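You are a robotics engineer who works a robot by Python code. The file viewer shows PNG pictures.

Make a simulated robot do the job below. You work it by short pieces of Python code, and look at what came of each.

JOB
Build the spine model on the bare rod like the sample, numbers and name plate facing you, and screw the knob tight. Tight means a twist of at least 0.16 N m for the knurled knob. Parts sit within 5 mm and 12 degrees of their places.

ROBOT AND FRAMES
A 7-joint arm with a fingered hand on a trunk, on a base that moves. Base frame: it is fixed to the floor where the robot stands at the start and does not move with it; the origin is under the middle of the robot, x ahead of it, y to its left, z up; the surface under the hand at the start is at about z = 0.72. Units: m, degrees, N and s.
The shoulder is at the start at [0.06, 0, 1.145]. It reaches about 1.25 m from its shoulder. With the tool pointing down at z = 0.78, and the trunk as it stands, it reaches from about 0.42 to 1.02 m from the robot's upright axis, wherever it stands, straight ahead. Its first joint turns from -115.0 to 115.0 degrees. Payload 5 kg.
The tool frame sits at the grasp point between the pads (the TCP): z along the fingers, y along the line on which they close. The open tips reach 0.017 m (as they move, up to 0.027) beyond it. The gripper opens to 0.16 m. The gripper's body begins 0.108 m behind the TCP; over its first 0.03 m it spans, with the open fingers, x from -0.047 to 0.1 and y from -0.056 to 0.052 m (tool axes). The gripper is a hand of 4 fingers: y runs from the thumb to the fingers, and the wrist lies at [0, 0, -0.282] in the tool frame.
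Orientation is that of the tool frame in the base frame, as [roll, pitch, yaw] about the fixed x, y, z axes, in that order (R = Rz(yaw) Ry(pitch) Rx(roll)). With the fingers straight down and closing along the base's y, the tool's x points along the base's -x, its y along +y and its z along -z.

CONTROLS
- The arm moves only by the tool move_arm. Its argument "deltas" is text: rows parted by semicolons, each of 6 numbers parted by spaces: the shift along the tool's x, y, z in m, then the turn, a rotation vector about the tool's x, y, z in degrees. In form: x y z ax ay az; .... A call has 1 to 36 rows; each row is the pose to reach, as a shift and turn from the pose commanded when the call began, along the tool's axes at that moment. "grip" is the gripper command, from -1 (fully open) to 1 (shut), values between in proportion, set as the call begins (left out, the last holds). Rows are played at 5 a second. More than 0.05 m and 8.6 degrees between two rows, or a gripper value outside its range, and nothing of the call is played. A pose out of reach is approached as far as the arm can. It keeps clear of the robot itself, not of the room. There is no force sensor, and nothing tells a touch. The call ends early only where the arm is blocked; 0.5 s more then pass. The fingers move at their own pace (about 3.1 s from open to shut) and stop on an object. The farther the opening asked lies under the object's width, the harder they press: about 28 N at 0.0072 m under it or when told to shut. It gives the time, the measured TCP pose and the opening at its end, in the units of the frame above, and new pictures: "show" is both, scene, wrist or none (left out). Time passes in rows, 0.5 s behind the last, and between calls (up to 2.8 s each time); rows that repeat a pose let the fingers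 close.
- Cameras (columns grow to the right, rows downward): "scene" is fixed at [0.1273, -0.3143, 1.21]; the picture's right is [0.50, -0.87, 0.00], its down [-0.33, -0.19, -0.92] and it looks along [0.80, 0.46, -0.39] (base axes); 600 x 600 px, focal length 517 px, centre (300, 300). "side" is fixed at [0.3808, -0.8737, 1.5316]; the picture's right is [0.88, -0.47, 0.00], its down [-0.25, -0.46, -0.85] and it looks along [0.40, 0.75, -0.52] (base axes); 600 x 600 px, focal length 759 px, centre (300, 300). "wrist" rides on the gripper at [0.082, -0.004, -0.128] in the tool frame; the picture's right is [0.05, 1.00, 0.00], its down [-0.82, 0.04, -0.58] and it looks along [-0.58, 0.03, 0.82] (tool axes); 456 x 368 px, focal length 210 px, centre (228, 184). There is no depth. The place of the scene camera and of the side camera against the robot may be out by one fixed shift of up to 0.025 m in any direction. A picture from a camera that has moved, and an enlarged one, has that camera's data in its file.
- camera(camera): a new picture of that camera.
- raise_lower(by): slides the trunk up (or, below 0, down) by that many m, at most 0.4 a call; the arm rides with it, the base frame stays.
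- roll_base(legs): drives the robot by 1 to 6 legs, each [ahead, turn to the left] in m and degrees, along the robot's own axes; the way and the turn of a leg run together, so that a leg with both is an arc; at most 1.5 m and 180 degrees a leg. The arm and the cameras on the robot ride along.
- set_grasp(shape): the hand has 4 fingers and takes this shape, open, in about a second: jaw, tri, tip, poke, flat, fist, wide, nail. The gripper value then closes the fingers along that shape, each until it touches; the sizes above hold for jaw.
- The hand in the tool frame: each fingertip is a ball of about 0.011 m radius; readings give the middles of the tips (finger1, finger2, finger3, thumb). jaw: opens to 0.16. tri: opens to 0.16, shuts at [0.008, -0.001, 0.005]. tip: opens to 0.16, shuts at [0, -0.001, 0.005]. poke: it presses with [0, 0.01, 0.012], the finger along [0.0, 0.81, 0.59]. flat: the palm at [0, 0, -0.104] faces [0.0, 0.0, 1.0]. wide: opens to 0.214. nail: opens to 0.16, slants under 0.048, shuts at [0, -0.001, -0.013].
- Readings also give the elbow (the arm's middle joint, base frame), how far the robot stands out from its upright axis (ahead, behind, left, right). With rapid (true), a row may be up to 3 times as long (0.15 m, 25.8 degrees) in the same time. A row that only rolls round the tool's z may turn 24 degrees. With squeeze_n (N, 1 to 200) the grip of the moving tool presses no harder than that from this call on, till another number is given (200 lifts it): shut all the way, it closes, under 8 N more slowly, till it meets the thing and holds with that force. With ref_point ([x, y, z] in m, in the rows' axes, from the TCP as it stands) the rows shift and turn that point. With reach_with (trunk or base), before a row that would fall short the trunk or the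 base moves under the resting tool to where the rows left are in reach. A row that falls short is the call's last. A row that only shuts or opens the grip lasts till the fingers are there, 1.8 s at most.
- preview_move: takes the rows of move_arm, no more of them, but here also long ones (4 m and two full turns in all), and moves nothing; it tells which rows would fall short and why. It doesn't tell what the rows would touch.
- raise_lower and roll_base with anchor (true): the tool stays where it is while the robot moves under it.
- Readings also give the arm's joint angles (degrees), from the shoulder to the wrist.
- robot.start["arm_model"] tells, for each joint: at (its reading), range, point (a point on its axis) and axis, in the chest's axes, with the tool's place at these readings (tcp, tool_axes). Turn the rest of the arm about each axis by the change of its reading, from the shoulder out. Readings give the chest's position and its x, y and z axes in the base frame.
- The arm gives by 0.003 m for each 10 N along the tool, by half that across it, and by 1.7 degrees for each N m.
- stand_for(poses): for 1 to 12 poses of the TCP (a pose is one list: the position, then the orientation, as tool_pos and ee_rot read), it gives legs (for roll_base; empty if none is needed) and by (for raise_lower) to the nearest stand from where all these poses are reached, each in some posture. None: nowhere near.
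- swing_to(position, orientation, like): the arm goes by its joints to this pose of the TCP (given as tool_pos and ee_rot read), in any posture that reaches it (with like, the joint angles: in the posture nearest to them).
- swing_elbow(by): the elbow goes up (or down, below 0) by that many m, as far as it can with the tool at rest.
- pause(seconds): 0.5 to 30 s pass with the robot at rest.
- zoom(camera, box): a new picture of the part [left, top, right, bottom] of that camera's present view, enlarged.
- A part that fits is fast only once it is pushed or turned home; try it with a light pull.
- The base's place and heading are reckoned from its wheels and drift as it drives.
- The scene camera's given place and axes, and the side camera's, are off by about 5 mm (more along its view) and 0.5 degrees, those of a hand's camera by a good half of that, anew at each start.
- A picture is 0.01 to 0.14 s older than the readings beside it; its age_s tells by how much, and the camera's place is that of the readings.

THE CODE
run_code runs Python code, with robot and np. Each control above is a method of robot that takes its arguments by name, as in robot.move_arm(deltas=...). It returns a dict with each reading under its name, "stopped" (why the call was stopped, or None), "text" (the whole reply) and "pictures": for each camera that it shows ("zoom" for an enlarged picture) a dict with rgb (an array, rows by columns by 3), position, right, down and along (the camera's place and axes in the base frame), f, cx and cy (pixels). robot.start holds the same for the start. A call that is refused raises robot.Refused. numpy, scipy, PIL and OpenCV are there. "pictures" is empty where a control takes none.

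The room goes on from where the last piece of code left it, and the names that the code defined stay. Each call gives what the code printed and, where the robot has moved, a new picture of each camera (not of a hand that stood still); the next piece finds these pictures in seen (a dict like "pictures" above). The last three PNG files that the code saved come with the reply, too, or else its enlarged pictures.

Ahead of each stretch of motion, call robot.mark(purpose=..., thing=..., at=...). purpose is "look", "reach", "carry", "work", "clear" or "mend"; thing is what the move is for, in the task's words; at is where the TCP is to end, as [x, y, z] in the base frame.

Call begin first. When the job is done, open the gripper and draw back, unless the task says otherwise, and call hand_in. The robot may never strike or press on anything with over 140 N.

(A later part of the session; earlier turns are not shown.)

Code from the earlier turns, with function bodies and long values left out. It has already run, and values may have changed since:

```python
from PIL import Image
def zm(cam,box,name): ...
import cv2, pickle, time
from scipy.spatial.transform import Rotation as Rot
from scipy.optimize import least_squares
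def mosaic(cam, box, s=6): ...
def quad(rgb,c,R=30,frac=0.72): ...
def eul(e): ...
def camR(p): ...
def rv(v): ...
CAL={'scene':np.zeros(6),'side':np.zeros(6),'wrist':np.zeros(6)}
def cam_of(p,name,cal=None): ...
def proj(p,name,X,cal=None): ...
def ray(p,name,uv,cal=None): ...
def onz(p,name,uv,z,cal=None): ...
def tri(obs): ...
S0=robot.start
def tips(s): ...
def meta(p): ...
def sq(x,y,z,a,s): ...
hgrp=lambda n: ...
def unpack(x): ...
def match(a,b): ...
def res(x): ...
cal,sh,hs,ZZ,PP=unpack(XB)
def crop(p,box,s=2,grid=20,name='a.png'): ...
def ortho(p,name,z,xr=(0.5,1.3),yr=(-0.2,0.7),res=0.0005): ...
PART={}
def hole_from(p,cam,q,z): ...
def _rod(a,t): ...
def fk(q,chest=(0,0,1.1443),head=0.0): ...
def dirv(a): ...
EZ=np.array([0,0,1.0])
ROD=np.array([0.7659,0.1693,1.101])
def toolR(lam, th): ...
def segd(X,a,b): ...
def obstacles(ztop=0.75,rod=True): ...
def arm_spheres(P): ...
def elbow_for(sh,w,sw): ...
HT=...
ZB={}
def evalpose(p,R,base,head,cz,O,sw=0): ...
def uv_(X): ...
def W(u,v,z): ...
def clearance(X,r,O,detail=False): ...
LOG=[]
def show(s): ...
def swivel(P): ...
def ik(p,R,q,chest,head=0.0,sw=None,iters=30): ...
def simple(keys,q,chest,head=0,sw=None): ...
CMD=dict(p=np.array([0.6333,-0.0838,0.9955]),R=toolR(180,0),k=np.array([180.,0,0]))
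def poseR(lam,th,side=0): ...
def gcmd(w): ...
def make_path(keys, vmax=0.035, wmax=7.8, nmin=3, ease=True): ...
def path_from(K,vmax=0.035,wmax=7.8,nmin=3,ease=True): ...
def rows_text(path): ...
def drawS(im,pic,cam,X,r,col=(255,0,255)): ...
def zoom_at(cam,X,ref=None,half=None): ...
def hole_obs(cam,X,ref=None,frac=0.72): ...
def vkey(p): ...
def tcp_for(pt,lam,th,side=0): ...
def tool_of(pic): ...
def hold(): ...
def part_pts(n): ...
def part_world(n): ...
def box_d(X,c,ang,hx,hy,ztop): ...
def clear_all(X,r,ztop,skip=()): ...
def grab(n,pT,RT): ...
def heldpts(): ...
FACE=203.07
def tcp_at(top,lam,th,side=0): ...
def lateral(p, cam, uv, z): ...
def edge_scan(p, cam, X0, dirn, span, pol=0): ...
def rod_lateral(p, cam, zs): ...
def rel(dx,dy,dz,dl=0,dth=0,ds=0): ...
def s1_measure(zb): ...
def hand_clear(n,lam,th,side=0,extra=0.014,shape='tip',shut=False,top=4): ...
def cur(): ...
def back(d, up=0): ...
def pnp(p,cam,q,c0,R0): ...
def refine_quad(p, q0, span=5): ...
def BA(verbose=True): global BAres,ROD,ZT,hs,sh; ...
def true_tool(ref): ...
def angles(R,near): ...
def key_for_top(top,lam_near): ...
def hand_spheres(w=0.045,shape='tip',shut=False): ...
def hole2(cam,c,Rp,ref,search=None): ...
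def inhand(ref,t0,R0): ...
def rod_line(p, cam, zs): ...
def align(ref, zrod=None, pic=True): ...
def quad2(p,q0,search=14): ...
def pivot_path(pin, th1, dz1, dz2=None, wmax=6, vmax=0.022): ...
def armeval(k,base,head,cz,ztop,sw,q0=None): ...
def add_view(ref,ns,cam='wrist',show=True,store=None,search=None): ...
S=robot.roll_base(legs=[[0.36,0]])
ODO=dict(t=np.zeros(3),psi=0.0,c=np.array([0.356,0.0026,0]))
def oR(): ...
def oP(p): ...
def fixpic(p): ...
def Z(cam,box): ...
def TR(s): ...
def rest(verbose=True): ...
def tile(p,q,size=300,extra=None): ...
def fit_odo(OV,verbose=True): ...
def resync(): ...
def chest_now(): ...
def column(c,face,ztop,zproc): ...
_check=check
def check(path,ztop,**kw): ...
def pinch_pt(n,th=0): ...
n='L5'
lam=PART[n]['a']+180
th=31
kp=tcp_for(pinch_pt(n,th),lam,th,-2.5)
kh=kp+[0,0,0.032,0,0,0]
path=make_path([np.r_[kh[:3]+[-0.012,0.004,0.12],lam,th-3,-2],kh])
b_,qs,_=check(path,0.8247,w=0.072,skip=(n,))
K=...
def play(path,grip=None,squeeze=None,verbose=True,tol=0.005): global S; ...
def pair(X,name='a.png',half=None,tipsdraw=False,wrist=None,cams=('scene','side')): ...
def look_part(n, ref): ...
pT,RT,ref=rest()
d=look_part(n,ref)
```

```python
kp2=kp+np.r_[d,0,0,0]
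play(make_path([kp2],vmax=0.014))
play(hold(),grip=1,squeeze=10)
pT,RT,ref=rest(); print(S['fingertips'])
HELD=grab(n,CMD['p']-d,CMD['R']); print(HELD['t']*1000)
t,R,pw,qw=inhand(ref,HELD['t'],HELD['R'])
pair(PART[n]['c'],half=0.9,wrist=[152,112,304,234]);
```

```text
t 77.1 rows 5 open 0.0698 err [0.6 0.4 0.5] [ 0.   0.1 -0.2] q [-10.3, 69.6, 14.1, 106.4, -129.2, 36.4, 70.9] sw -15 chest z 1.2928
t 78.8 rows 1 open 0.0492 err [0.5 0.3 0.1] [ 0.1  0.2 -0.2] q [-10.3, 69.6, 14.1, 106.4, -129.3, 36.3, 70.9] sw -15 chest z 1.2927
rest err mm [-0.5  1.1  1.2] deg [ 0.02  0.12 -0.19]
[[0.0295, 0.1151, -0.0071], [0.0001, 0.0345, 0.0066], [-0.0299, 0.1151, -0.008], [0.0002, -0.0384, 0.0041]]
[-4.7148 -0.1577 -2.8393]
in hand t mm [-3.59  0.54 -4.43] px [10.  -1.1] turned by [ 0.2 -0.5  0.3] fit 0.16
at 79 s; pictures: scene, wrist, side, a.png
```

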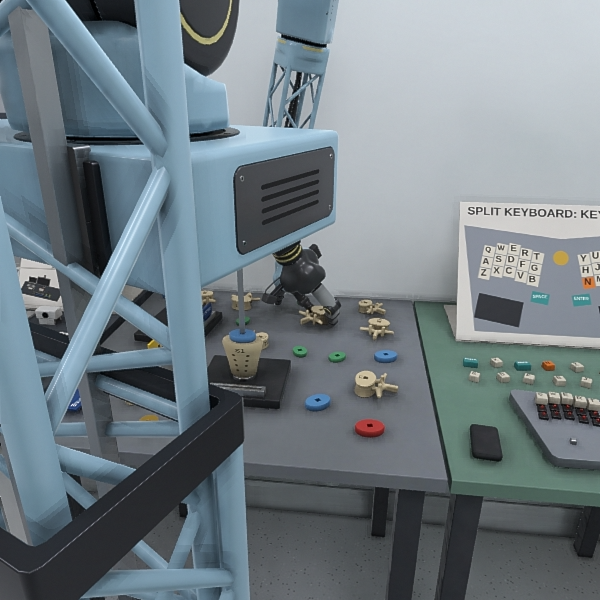

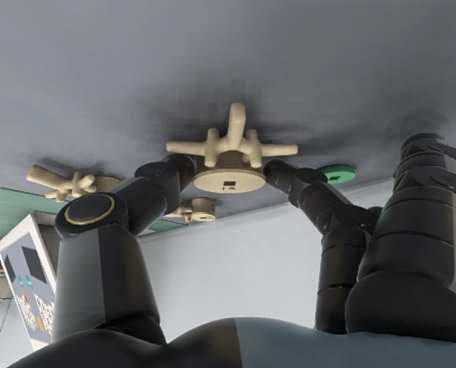

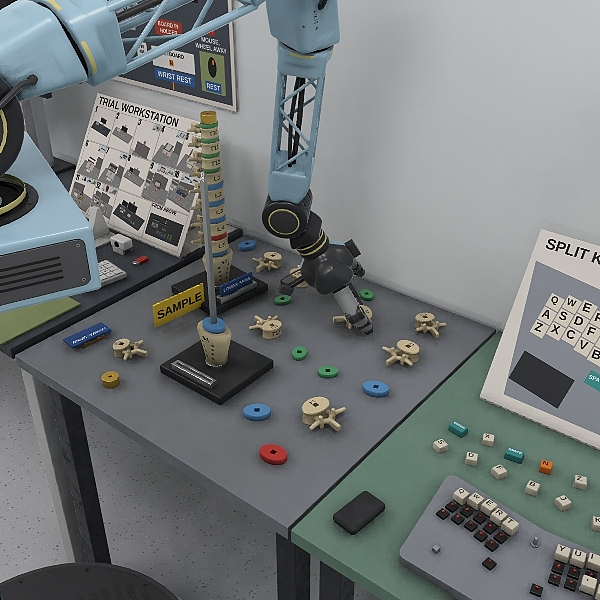

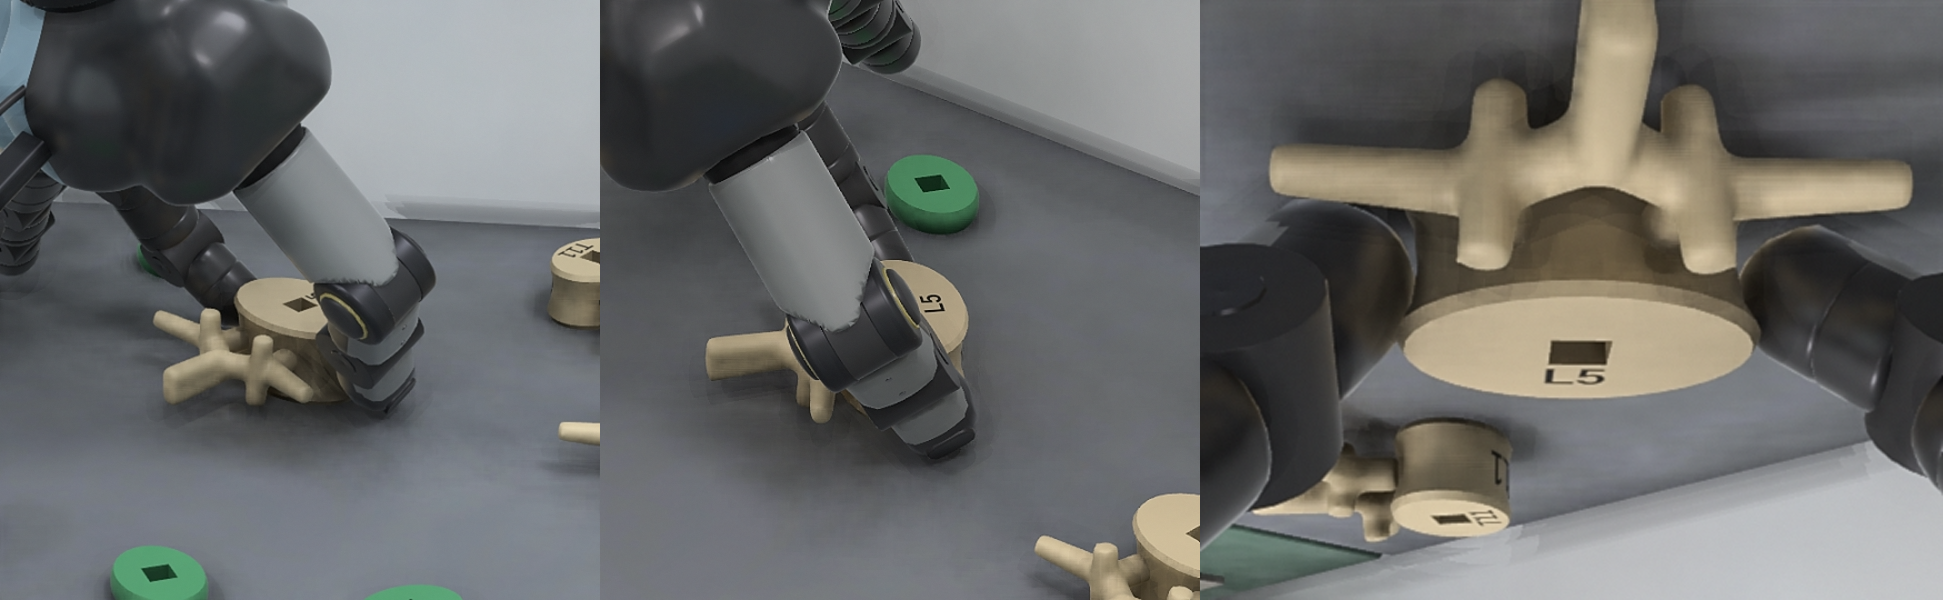

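```python
def pnp(p,cam,q,c0,R0,size=0.00888):
    B=sq(0,0,0,0,size)
    def f(x):
        uv=proj(p,cam,c0+x[:3]+B@(rv(x[3:])@R0).T); return (uv-match(uv,q)).ravel()
    s=least_squares(f,np.zeros(6),x_scale=0.001); return c0+s.x[:3],rv(s.x[3:])@R0,np.sqrt(np.mean(s.fun**2))
t,R,pw,qw=inhand(ref,HELD['t'],HELD['R']); HELD['t']=(t+HELD['t'])/2
def safe(b,lim=0.012,ignore=()):
    bad=[(k,v) for k,v in b.items() if v[0]<lim and k not in ignore]
    if bad: print('NOT SAFE',bad)
    return not bad
kh=key_for_top(ROD+[0,0,HT[n]+0.007],23); print(kh)
c0=cur()
path=make_path([c0+[-0.002,0,0.05,0,0,0],[1.0,0.165,1.0,118,31,-2.5],[0.87,0.16,1.14,60,31,-2.5],np.r_[kh[:3]+[0.012,0.002,0.02],kh[3]+3,kh[4:]],kh],vmax=0.035,wmax=7.5)
b_,qs,_=check(path,0.8247,w=0.05,held=heldpts(),shut=True)
robot.mark(purpose='carry',thing='vertebra L5',at=[0.765,0.169,0.845])
if safe(b_,ignore=('part:rod','part:table','hand:table')):
    play(path); pT,RT,ref=rest(); xy,ztop,yaw,Rp=align(ref)
    pair(ROD+[0,0,0.02],half=0.8,wrist=[152,92,304,214],cams=('side',));
```

```text
in hand t mm [-4.67  0.63 -2.9 ] px [10.  -1.1] turned by [ 0.2 -0.5  0.3] fit 0.15
[ 0.7669  0.17    1.1307 23.07   31.     -2.5   ]
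rows 24 tight: [('part:rod', 1, 23), ('part:table', 6, 0), ('hand:table', 7, 0), ('hand:rod', 26, 23), ('hand:G4', 29, 0), ('hand:L2', 46, 0), ('hand:L3', 47, 0)]
  q end [ -9.  25.  20. 122.  -8.  66. 102.] sw -9 limit margin [ 98.  43. 124.  25.  35.  44.  70.] min|j6| 34.0 max step [ 1.  4.  2.  2. 10.  4.  4.]
t 84.1 rows 24 open 0.0488 err [ 2.6  1.5 -2.6] [ 0.2  0.1 -0. ] q [-9.1, 25.7, 20.1, 121.9, -8.1, 65.4, 101.7] sw -9 chest z 1.2927
rest err mm [ 1.5  2.7 -1.9] deg [ 0.31  0.14 -0.09]
in hand t mm [-4.99  0.92 -2.31] px [12.2 -1.8] turned by [ 0.3 -1.3  0.8] fit 0.06
side 0.27 wrist -1.01 rod 1.33 (6.09) -> offset mm [0.85 3.09] top z 1.1342 | by readings [1.31 1.84] 1.1334 | yaw -0.9 up [1.3 0.4]
at 84 s; pictures: scene, wrist, side, t.png, a.png
```

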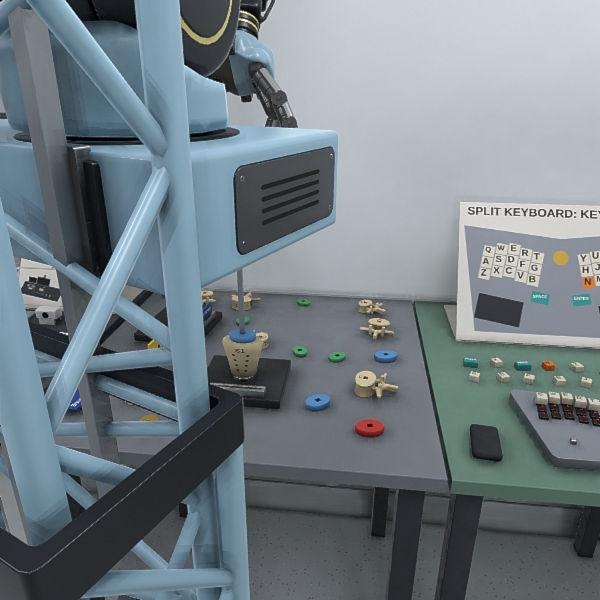

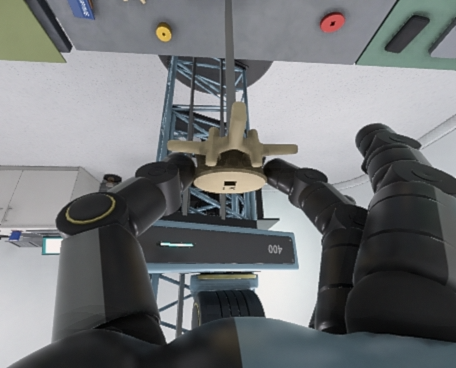

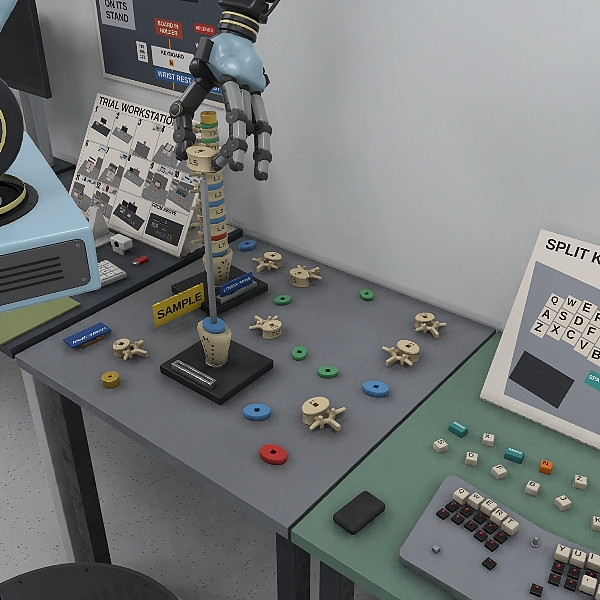

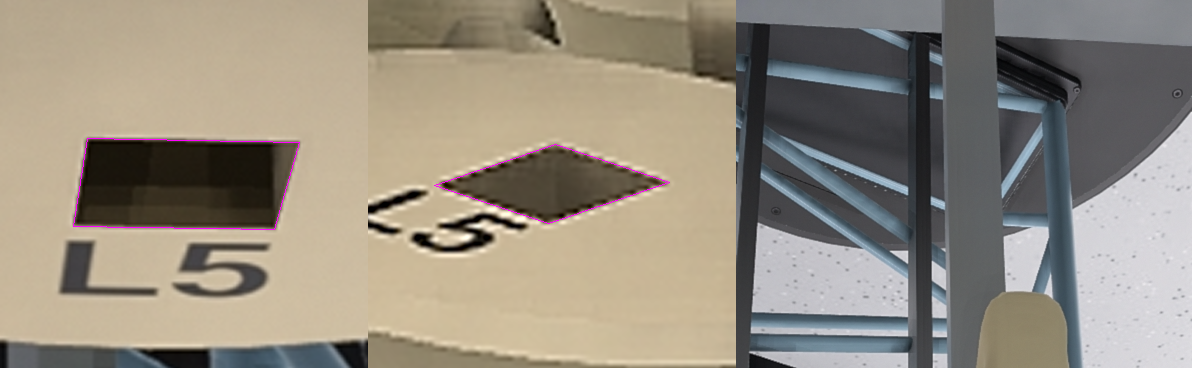

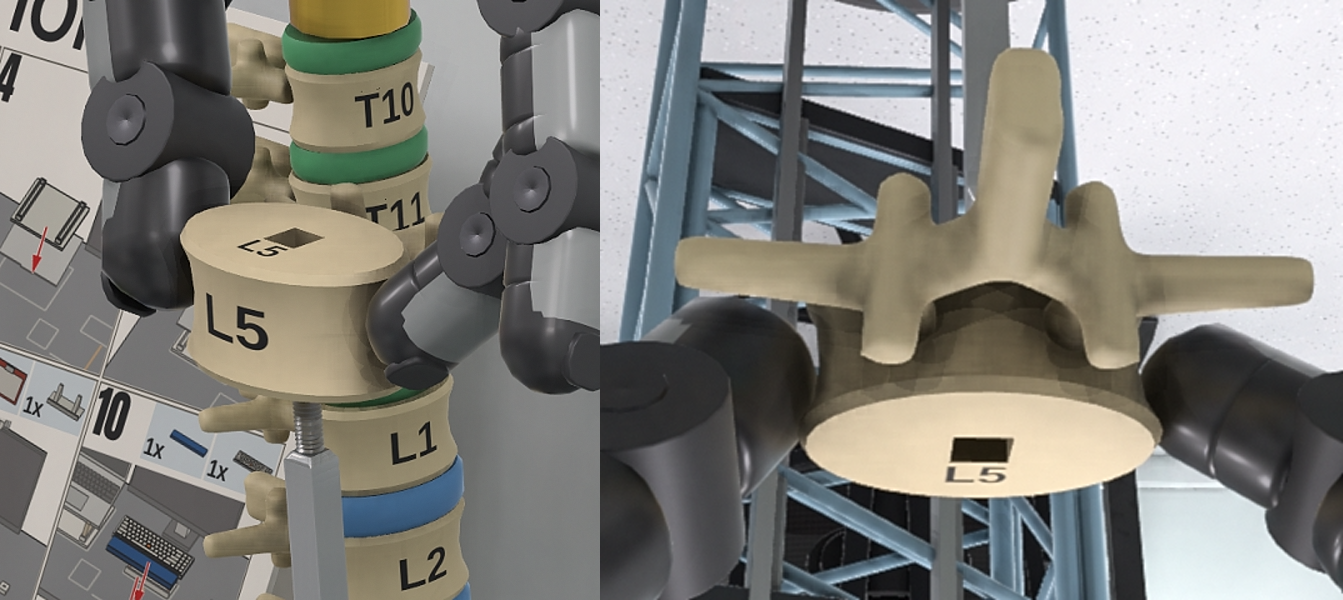

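```python
def corrected(xy,Rp,dz,gain=1.0):
    # key pose with the held part level and square, its top hole moved by -xy, dz higher
    yaw=np.degrees(np.arctan2(Rp[1,0],Rp[0,0])); yd=FACE+180*np.round((yaw-FACE)/180)
    dR=rv(np.radians([0,0,yd]))@Rp.T; Rn=dR@CMD['R']
    top=CMD['p']+CMD['R']@HELD['t']+np.r_[-gain*xy,dz]
    return np.r_[top-Rn@HELD['t'],angles(Rn,CMD['k'][0])]
def thread_path(xy,Rp,ztop,zb_end,step=0.005):
    zb=ztop-HT[HELD['n']]; k=corrected(xy,Rp,0); gap=zb-ROD[2]; rows=[]
    rows.append(cur()+(k-cur())*0.7+np.r_[0,0,-0.25*gap,0,0,0]); rows.append(k+np.r_[0,0,-0.6*gap,0,0,0]); z=zb-0.6*gap
    while z>zb_end+1e-4:
        z=max(zb_end,z-(step if z>1.083 else 0.009)); rows.append(k+np.r_[0,0,z-zb,0,0,0])
    return np.array(rows)
play(thread_path(xy,Rp,ztop,1.095))
pT,RT,ref=rest(); xy,ztop,yaw,Rp=align(ref)
```

```text
t 85.1 rows 4 open 0.0488 err [ 0.6  0.7 -1.6] [ 0.  0. -0.] q [-9.3, 25.8, 19.9, 123.2, -9.1, 62.8, 101.5] sw -9 chest z 1.2926
rest err mm [ 0.1  1.4 -0.7] deg [0.19 0.21 0.04]
in hand t mm [-5.01  0.92 -2.28] px [12.2 -1.8] turned by [ 0.3 -1.3  0.8] fit 0.05
side -0.03 wrist 1.83 rod 1.80 (7.77) -> offset mm [ 0.03 -0.02] top z 1.1240 | by readings [-0.94 -2.61] 1.1224 | yaw 0.1 up [0.1 0.1]
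at 85 s; pictures: scene, wrist, side, t.png
```

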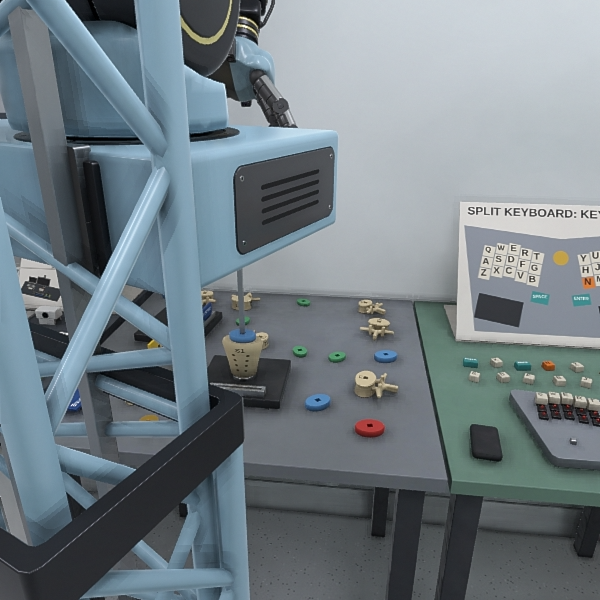

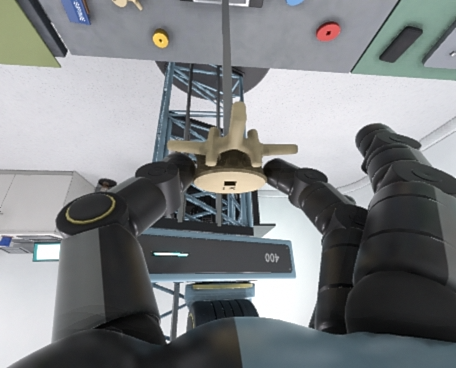

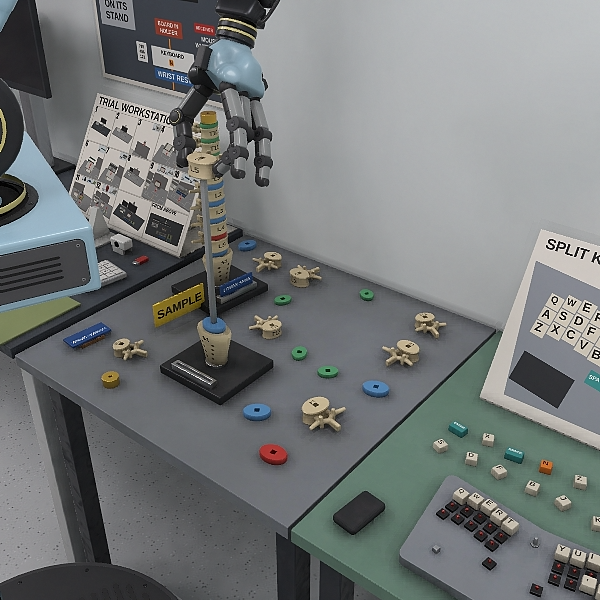

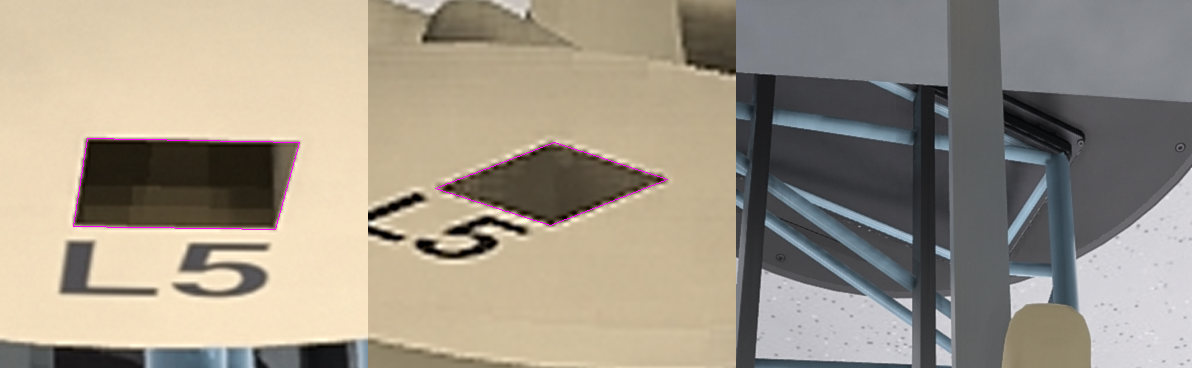

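```python
RODB=(CMD['p']+CMD['R']@HELD['t']-ROD)[:2]-xy; print('bias',RODB*1000, CMD['p'][2]+(CMD['R']@HELD['t'])[2]-ztop)
def descend_path(ztop,ztop_end,pin,th1,first=0.030,vmax=0.026):
    # straight onto the shank, then lean about the pinch line and slide on down
    rows=[rel(0,0,-x*1000) for x in (0.004,0.008,0.013,0.020,0.030) if x<=first+1e-9 and x<ztop-ztop_end]
    save=dict(CMD); d0=cur()[2]-rows[-1][2]; k=rows[-1]; CMD.update(p=k[:3].copy(),k=k[3:].copy(),R=poseR(*k[3:]))
    rem=ztop-ztop_end-d0
    dz1=min(rem,0.045 if abs(th1-k[4])>8 else 0.03)
    rows+=list(pivot_path(pin,th1,dz1,rem,vmax=vmax)); CMD.update(save)
    return np.array(rows)
pinT=np.array([0,0,0.005])
path=descend_path(ztop,ZB[n]+HT[n]+0.0015,pinT,33)
b_,qs,_=check(path,0.80,w=0.05,shut=True)
if safe(b_,0.006): play(path)
pT,RT,ref=rest()
pair(np.r_[ROD[:2],0.835],half=0.9,wrist=[152,92,304,214]);
```

```text
bias [-0.8781 -3.0765] -0.0005974663327927843
rows 17 tight: [('hand:rod', 12, 10), ('hand:stack', 31, 16), ('arm:rod', 85, 16), ('hand:sample', 88, 15), ('hand:stand', 88, 16), ('hand:table', 105, 16), ('hand:B2', 111, 16)]
  q end [-16.  57.  12. 116. -18.  42. 108.] sw -11 limit margin [ 96.  44. 127.  23. 146.  52.  64.] min|j6| 42.0 max step [1. 3. 1. 1. 1. 2. 1.]
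t 88.9 rows 17 open 0.0481 err [ 0.7  2.3 -0.3] [-0.1 -0.2 -0.1] q [-15.5, 57.2, 12.4, 116.1, -18.3, 42.4, 108.3] sw -11 chest z 1.2924
rest err mm [1.  1.8 0.2] deg [-0.01 -0.12 -0.11]
at 89 s; pictures: scene, wrist, side, a.png
```

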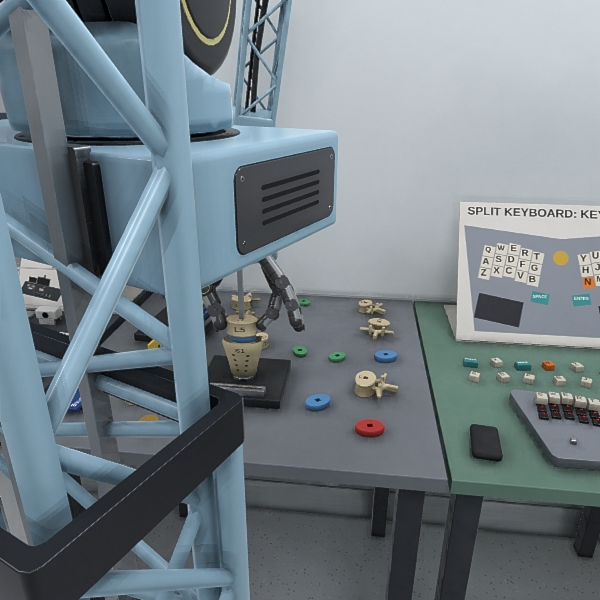

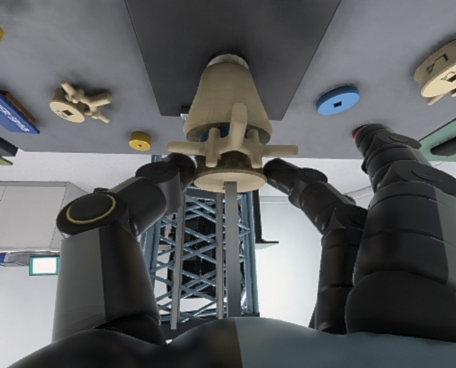

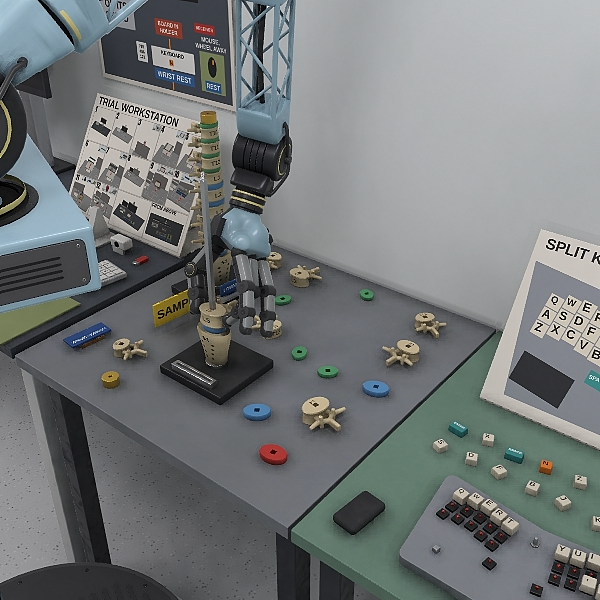

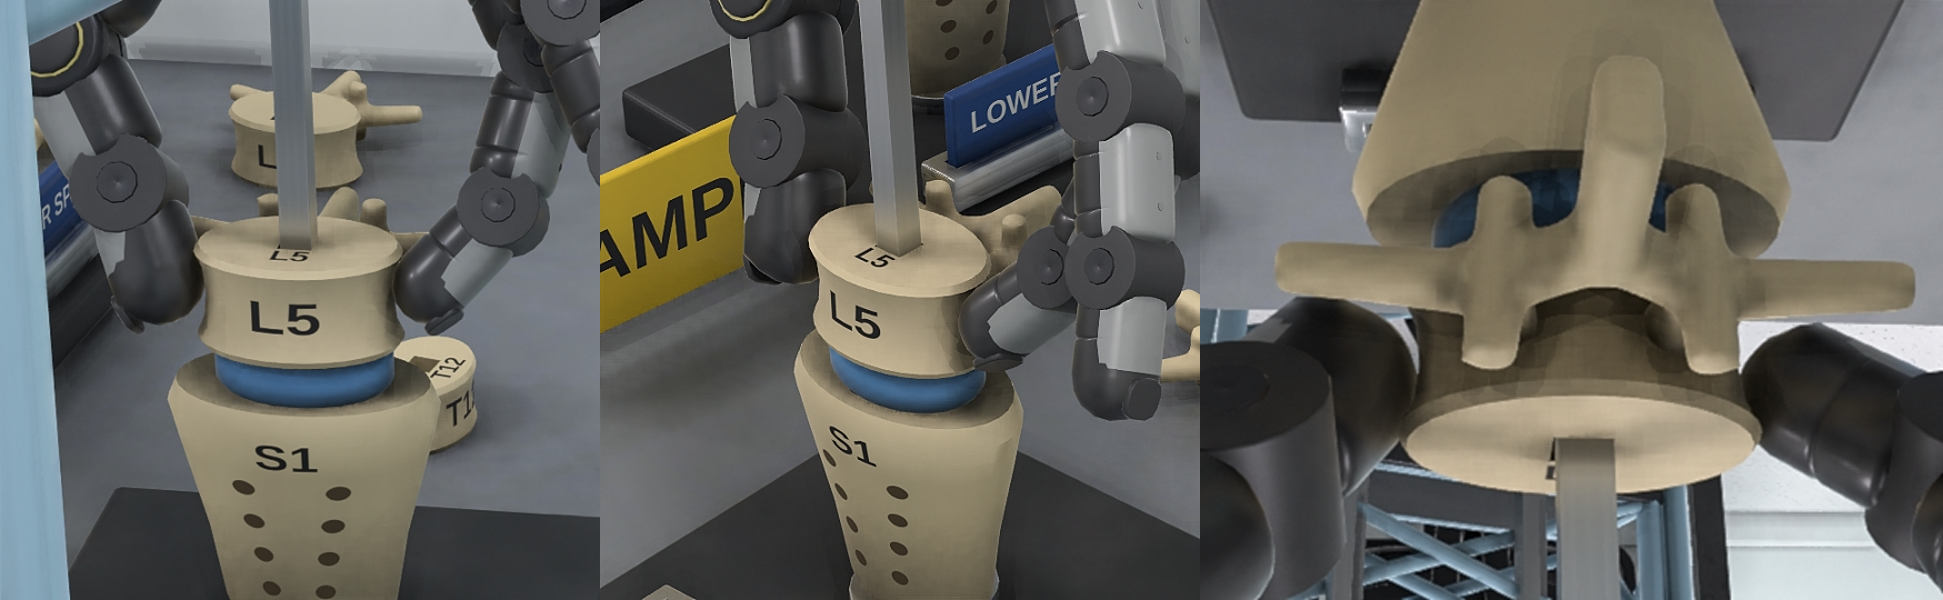

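```python
robot.mark(purpose='clear',thing='vertebra L5',at=list(CMD['p']+dirv(23)*0.06+[0,0,0.05]))
S=robot.set_grasp(shape='nail'); LOG.append(S)
n='R'; lam=PART[n]['a']-90; zt=ZB[n]
def disc_keys(n,lam,side=-1.5,th=0):
    R=poseR(lam,th,side); pin=np.array([0,0.0008,-0.012]); kp=np.r_[np.r_[PART[n]['c'][:2],0.7295]-R@pin,lam,th,side]
    return kp,kp+[0,0,0.024,0,0,0]
kp,kh=disc_keys(n,lam)
k1=np.r_[CMD['p']+dirv(23)*0.055+[0,0,0.05],CMD['k']]
path=make_path([k1,[0.865,0.11,0.905,0,20,-2],[0.80,-0.04,0.85,-45,4,-1.5],kh+[0,0,0.03,0,0,0],kh])
b_,qs,_=check(path,zt,w=0.15,skip=(n,)); b_,qs,_=check(path,zt,w=0.044,skip=(n,),shape='nail')
check(np.array([kp]),zt,w=0.044,skip=(n,),shape='nail',q=qs[-1],start=kh); check(np.array([kp]),zt,w=0.032,skip=(n,),shape='nail',shut=True,q=qs[-1],start=kp);
```

```text
rows 18 tight: [('hand:L4', -11, 16), ('hand:table', 2, 17), ('hand:rod', 17, 0), ('hand:stack', 38, 0), ('hand:B2', 41, 17), ('hand:sample', 80, 1), ('arm:rod', 90, 0)]
  q end [ 13.  64.   1. 135.   6. -19. 130.] sw -1 limit margin [ 96.  63. 133.   8. 146.  63.  42.] min|j6| 1.0 max step [3. 4. 2. 3. 2. 7. 2.]
rows 18 tight: [('hand:stack', 6, 0), ('hand:rod', 17, 0), ('hand:L4', 19, 17), ('hand:table', 22, 17), ('hand:B2', 47, 17), ('hand:sample', 80, 1), ('arm:rod', 90, 0)]
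  q end [ 13.  64.   1. 135.   6. -19. 130.] sw -1 limit margin [ 96.  63. 133.   8. 146.  63.  42.] min|j6| 1.0 max step [3. 4. 2. 3. 2. 7. 2.]
rows 1 tight: [('hand:table', -2, 0), ('hand:L4', 9, 0), ('hand:B2', 40, 0), ('hand:stand', 122, 0), ('hand:G2', 136, 0), ('hand:B3', 140, 0), ('hand:stack', 154, 0)]
  q end [ 13.  67.   1. 133.   6. -20. 130.] sw -1 limit margin [ 99.  82. 146.  12. 158.  95.  42.] min|j6| 19.0 max step [0. 3. 0. 2. 0. 1. 0.]
rows 1 tight: [('hand:table', -10, 0), ('hand:L4', 13, 0), ('hand:B2', 42, 0), ('hand:stand', 123, 0), ('hand:G2', 138, 0), ('hand:B3', 142, 0), ('hand:stack', 154, 0)]
  q end [ 13.  67.   1. 133.   6. -20. 130.] sw -1 limit margin [ 99.  82. 146.  12. 158.  95.  42.] min|j6| 19.0 max step [0. 3. 0. 2. 0. 1. 0.]
at 90 s; pictures: scene, wrist, side
```

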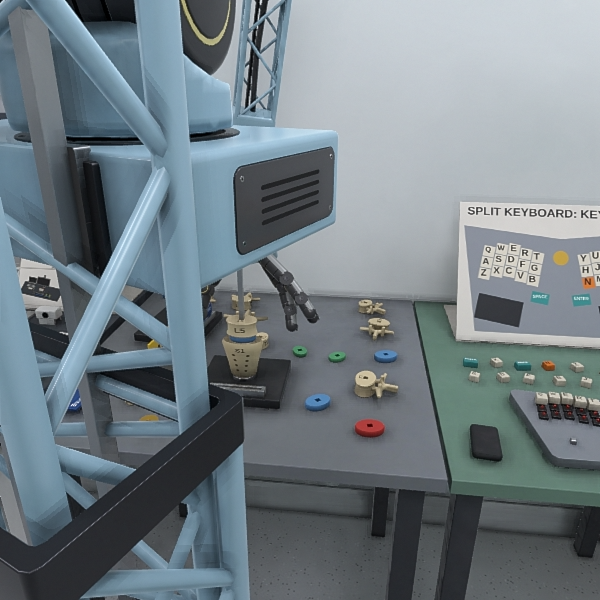

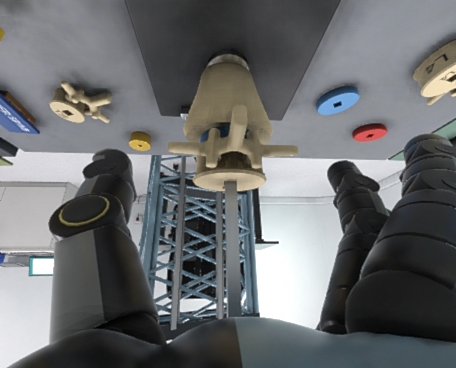

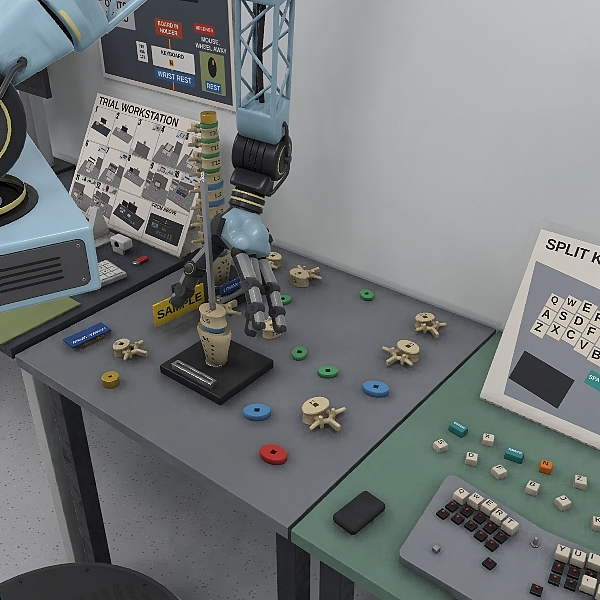

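```python
robot.mark(purpose='reach',thing='red disc',at=list(kp[:3]))
play(path,grip=gcmd(0.044),squeeze=5)
pT,RT,ref=rest(); d=look_part(n,ref); print(S['fingertips'])
pair(PART[n]['c']+[0,0,0.01],tipsdraw=True,wrist=[152,92,304,214]);
```

```text
t 93.9 rows 18 open 0.0422 err [-1.2  1.8 -0.1] [0.2 0.  0.2] q [13.4, 64.2, 1.2, 135.5, 6.4, -18.8, 129.1] sw -1 chest z 1.2925
rest err mm [0.6 0.9 0.1] deg [ 0.16 -0.11  0.11]
look R shift mm [-0.1 -3.4 -0. ] yaw diff -0.1 pnp z -0.0 fit 0.05
[[0.0304, 0.1227, -0.0133], [0.0004, 0.0319, -0.011], [-0.0301, 0.1218, -0.0127], [0.0002, -0.035, -0.0137]]
at 94 s; pictures: scene, wrist, side, a.png
```

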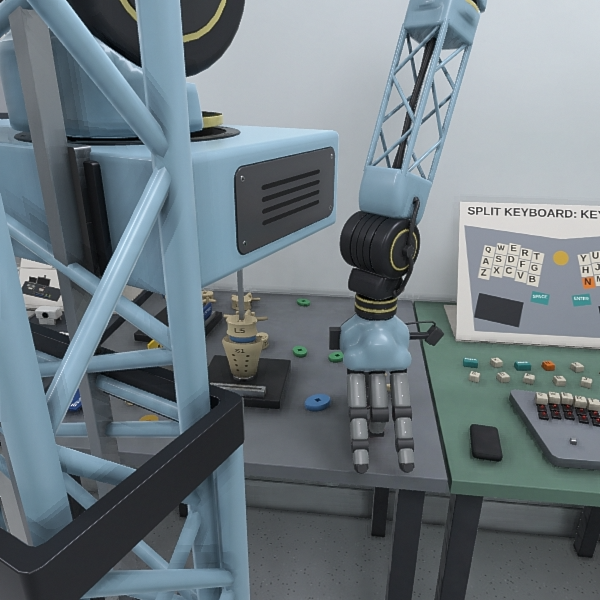

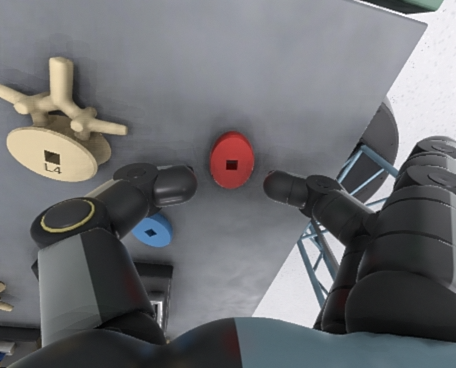

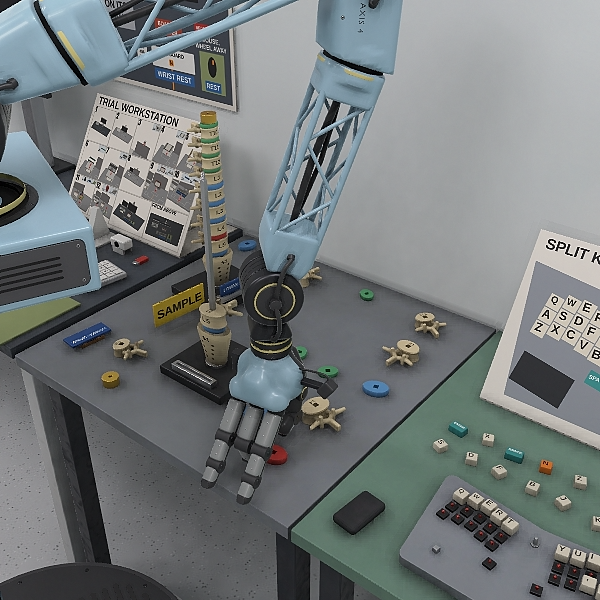

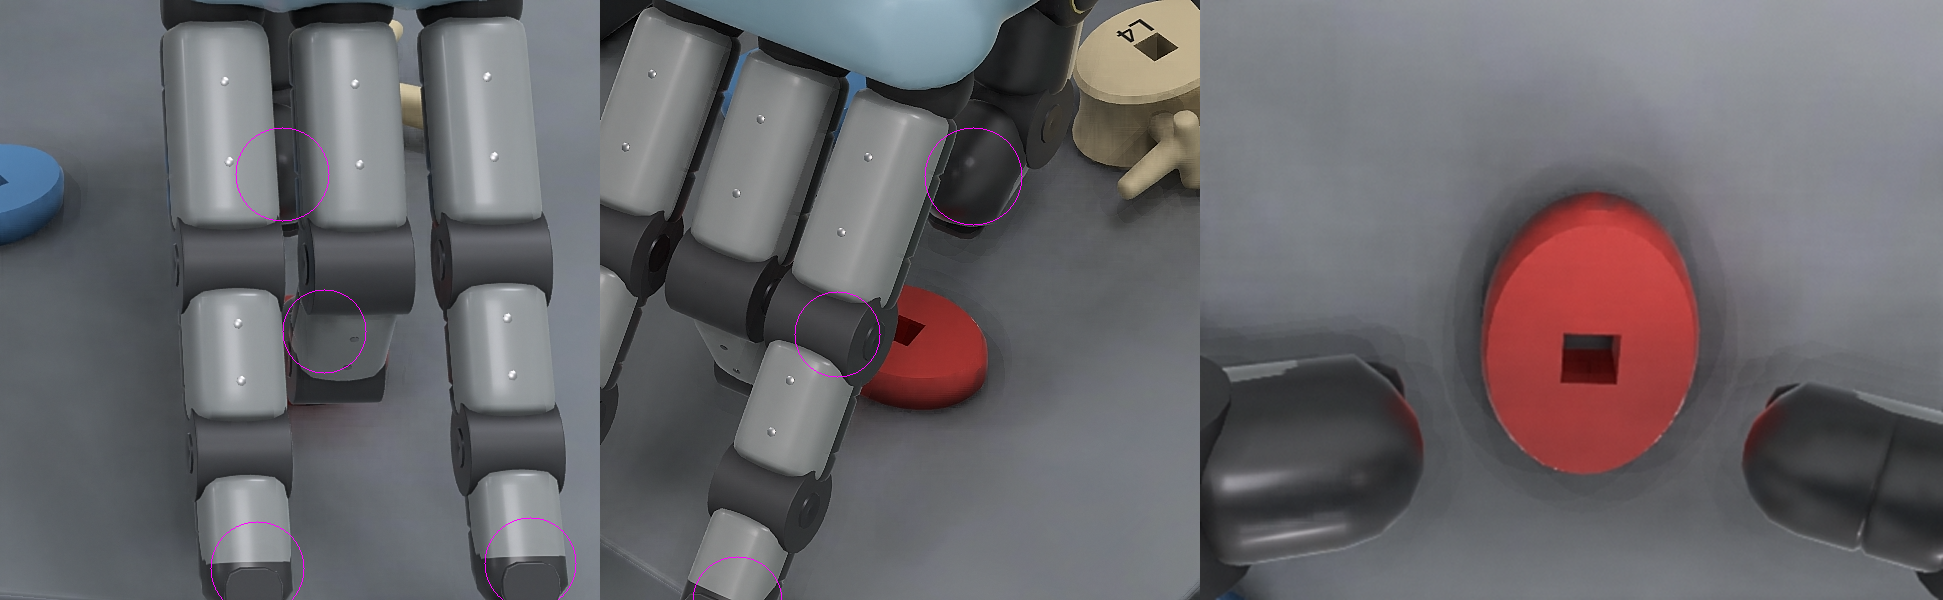

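```python
def disc_grasp(n,kp,d,press=0.001,squeeze=5):
    global HELD
    kp2=kp+np.r_[d+[0,0,-press],0,0,0]
    play(make_path([np.r_[kp2[:2],kp2[2]+0.015,kp2[3:]],kp2],vmax=0.012))
    play(hold(),grip=1,squeeze=squeeze)
    pT,RT,ref=rest(); print(S['fingertips'])
    HELD=grab(n,CMD['p']-d+[0,0,press],CMD['R']); print('expected',HELD['t']*1000)
    t,R,pw,qw=inhand(ref,HELD['t'],HELD['R']); HELD['t']=t; HELD['R']=R
    return ref
ref=disc_grasp(n,kp,d)
fit_odo(OV); CMD['p']=CMD['p']+[0.0006,0.003,0]; RODB=RODB+[0.0006,0.003]
pT,RT,ref=rest()
pair(PART[n]['c'],half=0.8,wrist=[152,122,304,244],cams=('side',));
```

```text
t 95.2 rows 5 open 0.0431 err [0.8 0.5 1.6] [ 0.2 -0.2 -0. ] q [14.2, 67.2, 1.4, 133.4, 6.2, -19.9, 128.5] sw -2 chest z 1.2927
t 95.9 rows 1 open 0.0355 err [1.8 0.7 0.8] [ 0.3 -0.5  0.1] q [14.5, 67.2, 1.5, 133.5, 6.0, -20.1, 128.5] sw -2 chest z 1.2925
rest err mm [1.6 1.4 1.9] deg [ 0.26 -0.55  0.24]
[[0.0298, 0.1206, -0.0116], [-0.0003, 0.026, -0.0123], [-0.0297, 0.1209, -0.0116], [-0.0003, -0.0299, -0.014]]
expected [  0.       0.8264 -13.0072]
in hand t mm [ -2.16   1.58 -11.68] px [20.9 25.7] turned by [-0.5  0.2  0.2] fit 0.05
odo [-1.6857 -0.557  -0.4083] -0.172 rms 0.38 sd [0.55 1.02 1.53 0.37]
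rest err mm [ 0.4 -0.3  1.7] deg [ 0.26 -0.55  0.14]
at 96 s; pictures: scene, wrist, side, a.png
```

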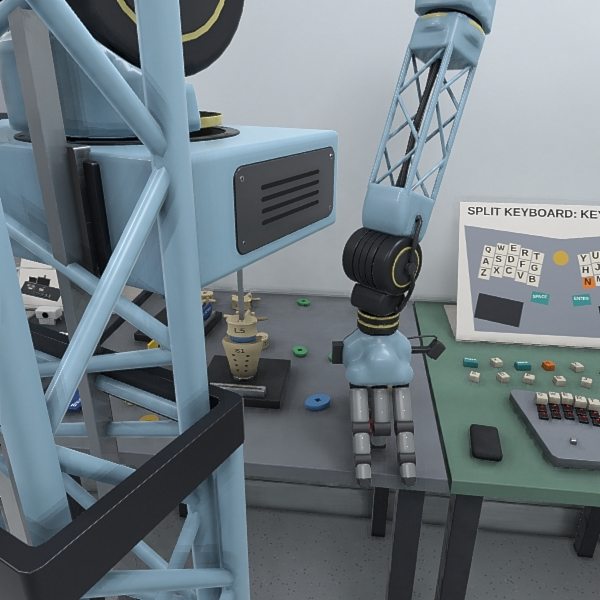

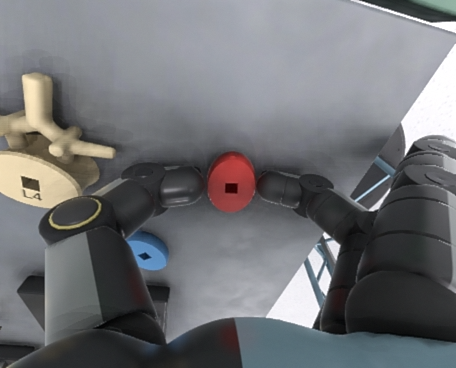

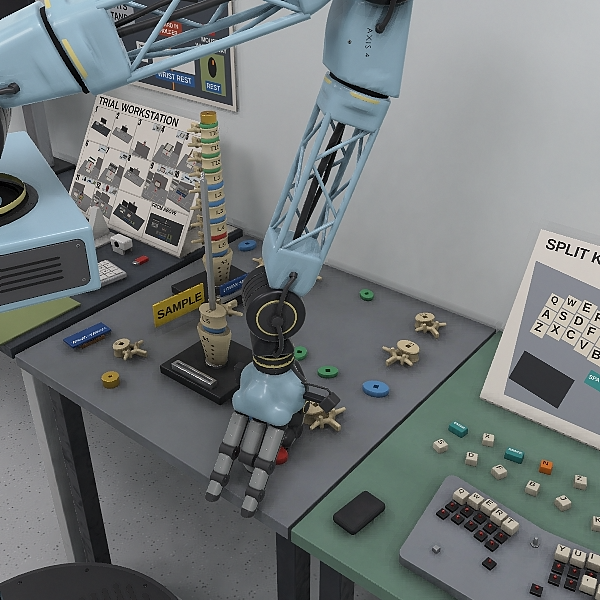

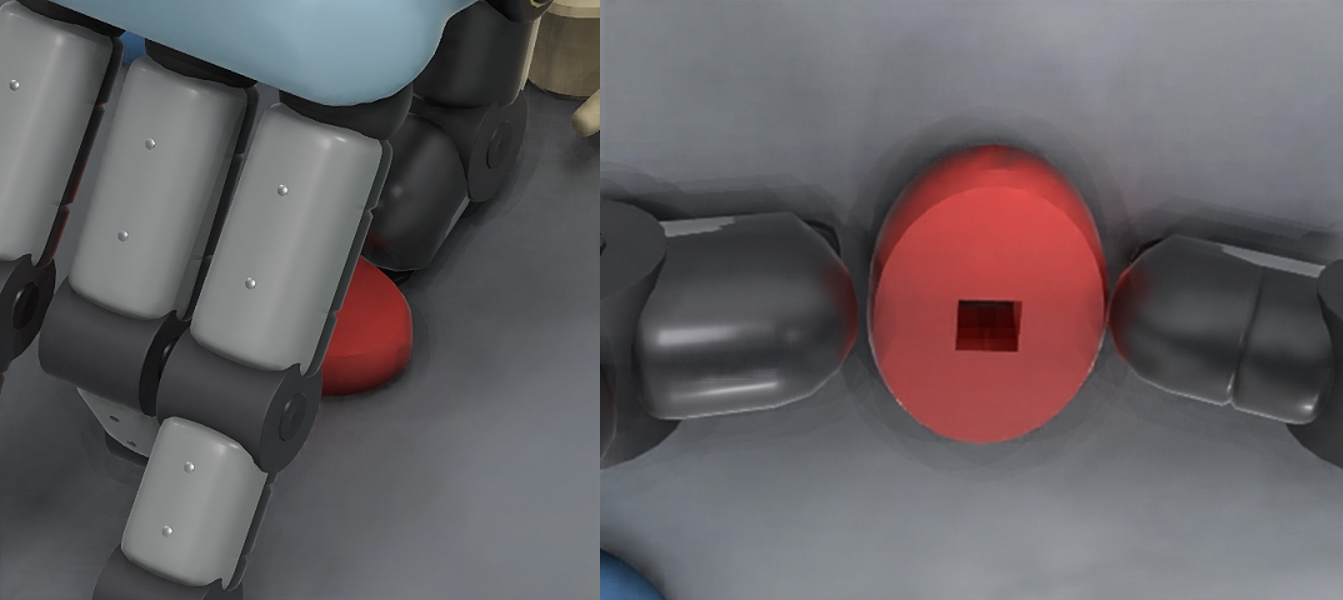

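```python
play(np.array([rel(-0.8,1.3,1.0)]*5))
pT,RT,ref=rest(); print(S['fingertips'])
t,R,pw,qw=inhand(ref,HELD['t'],HELD['R']); HELD['t']=t; HELD['R']=R
pair(PART[n]['c'],half=0.8,wrist=[152,122,304,244],cams=('side',));
```

```text
t 97.4 rows 5 open 0.029 err [-0.9 -2.2  0.1] [ 0.2 -0.1 -0.1] q [14.1, 67.2, 1.4, 133.6, 6.4, -20.0, 128.6] sw -2 chest z 1.2925
rest err mm [-0.9 -1.4  2.2] deg [ 0.14 -0.21 -0.1 ]
[[0.0302, 0.1073, -0.003], [0.0005, 0.0228, -0.0118], [-0.0294, 0.1054, -0.0008], [-0.0013, -0.029, -0.0147]]
in hand t mm [ -2.3   -0.62 -11.82] px [ 1.5 26.8] turned by [ 0.1 -0.  -0.2] fit 0.07
at 97 s; pictures: scene, wrist, side, a.png
```

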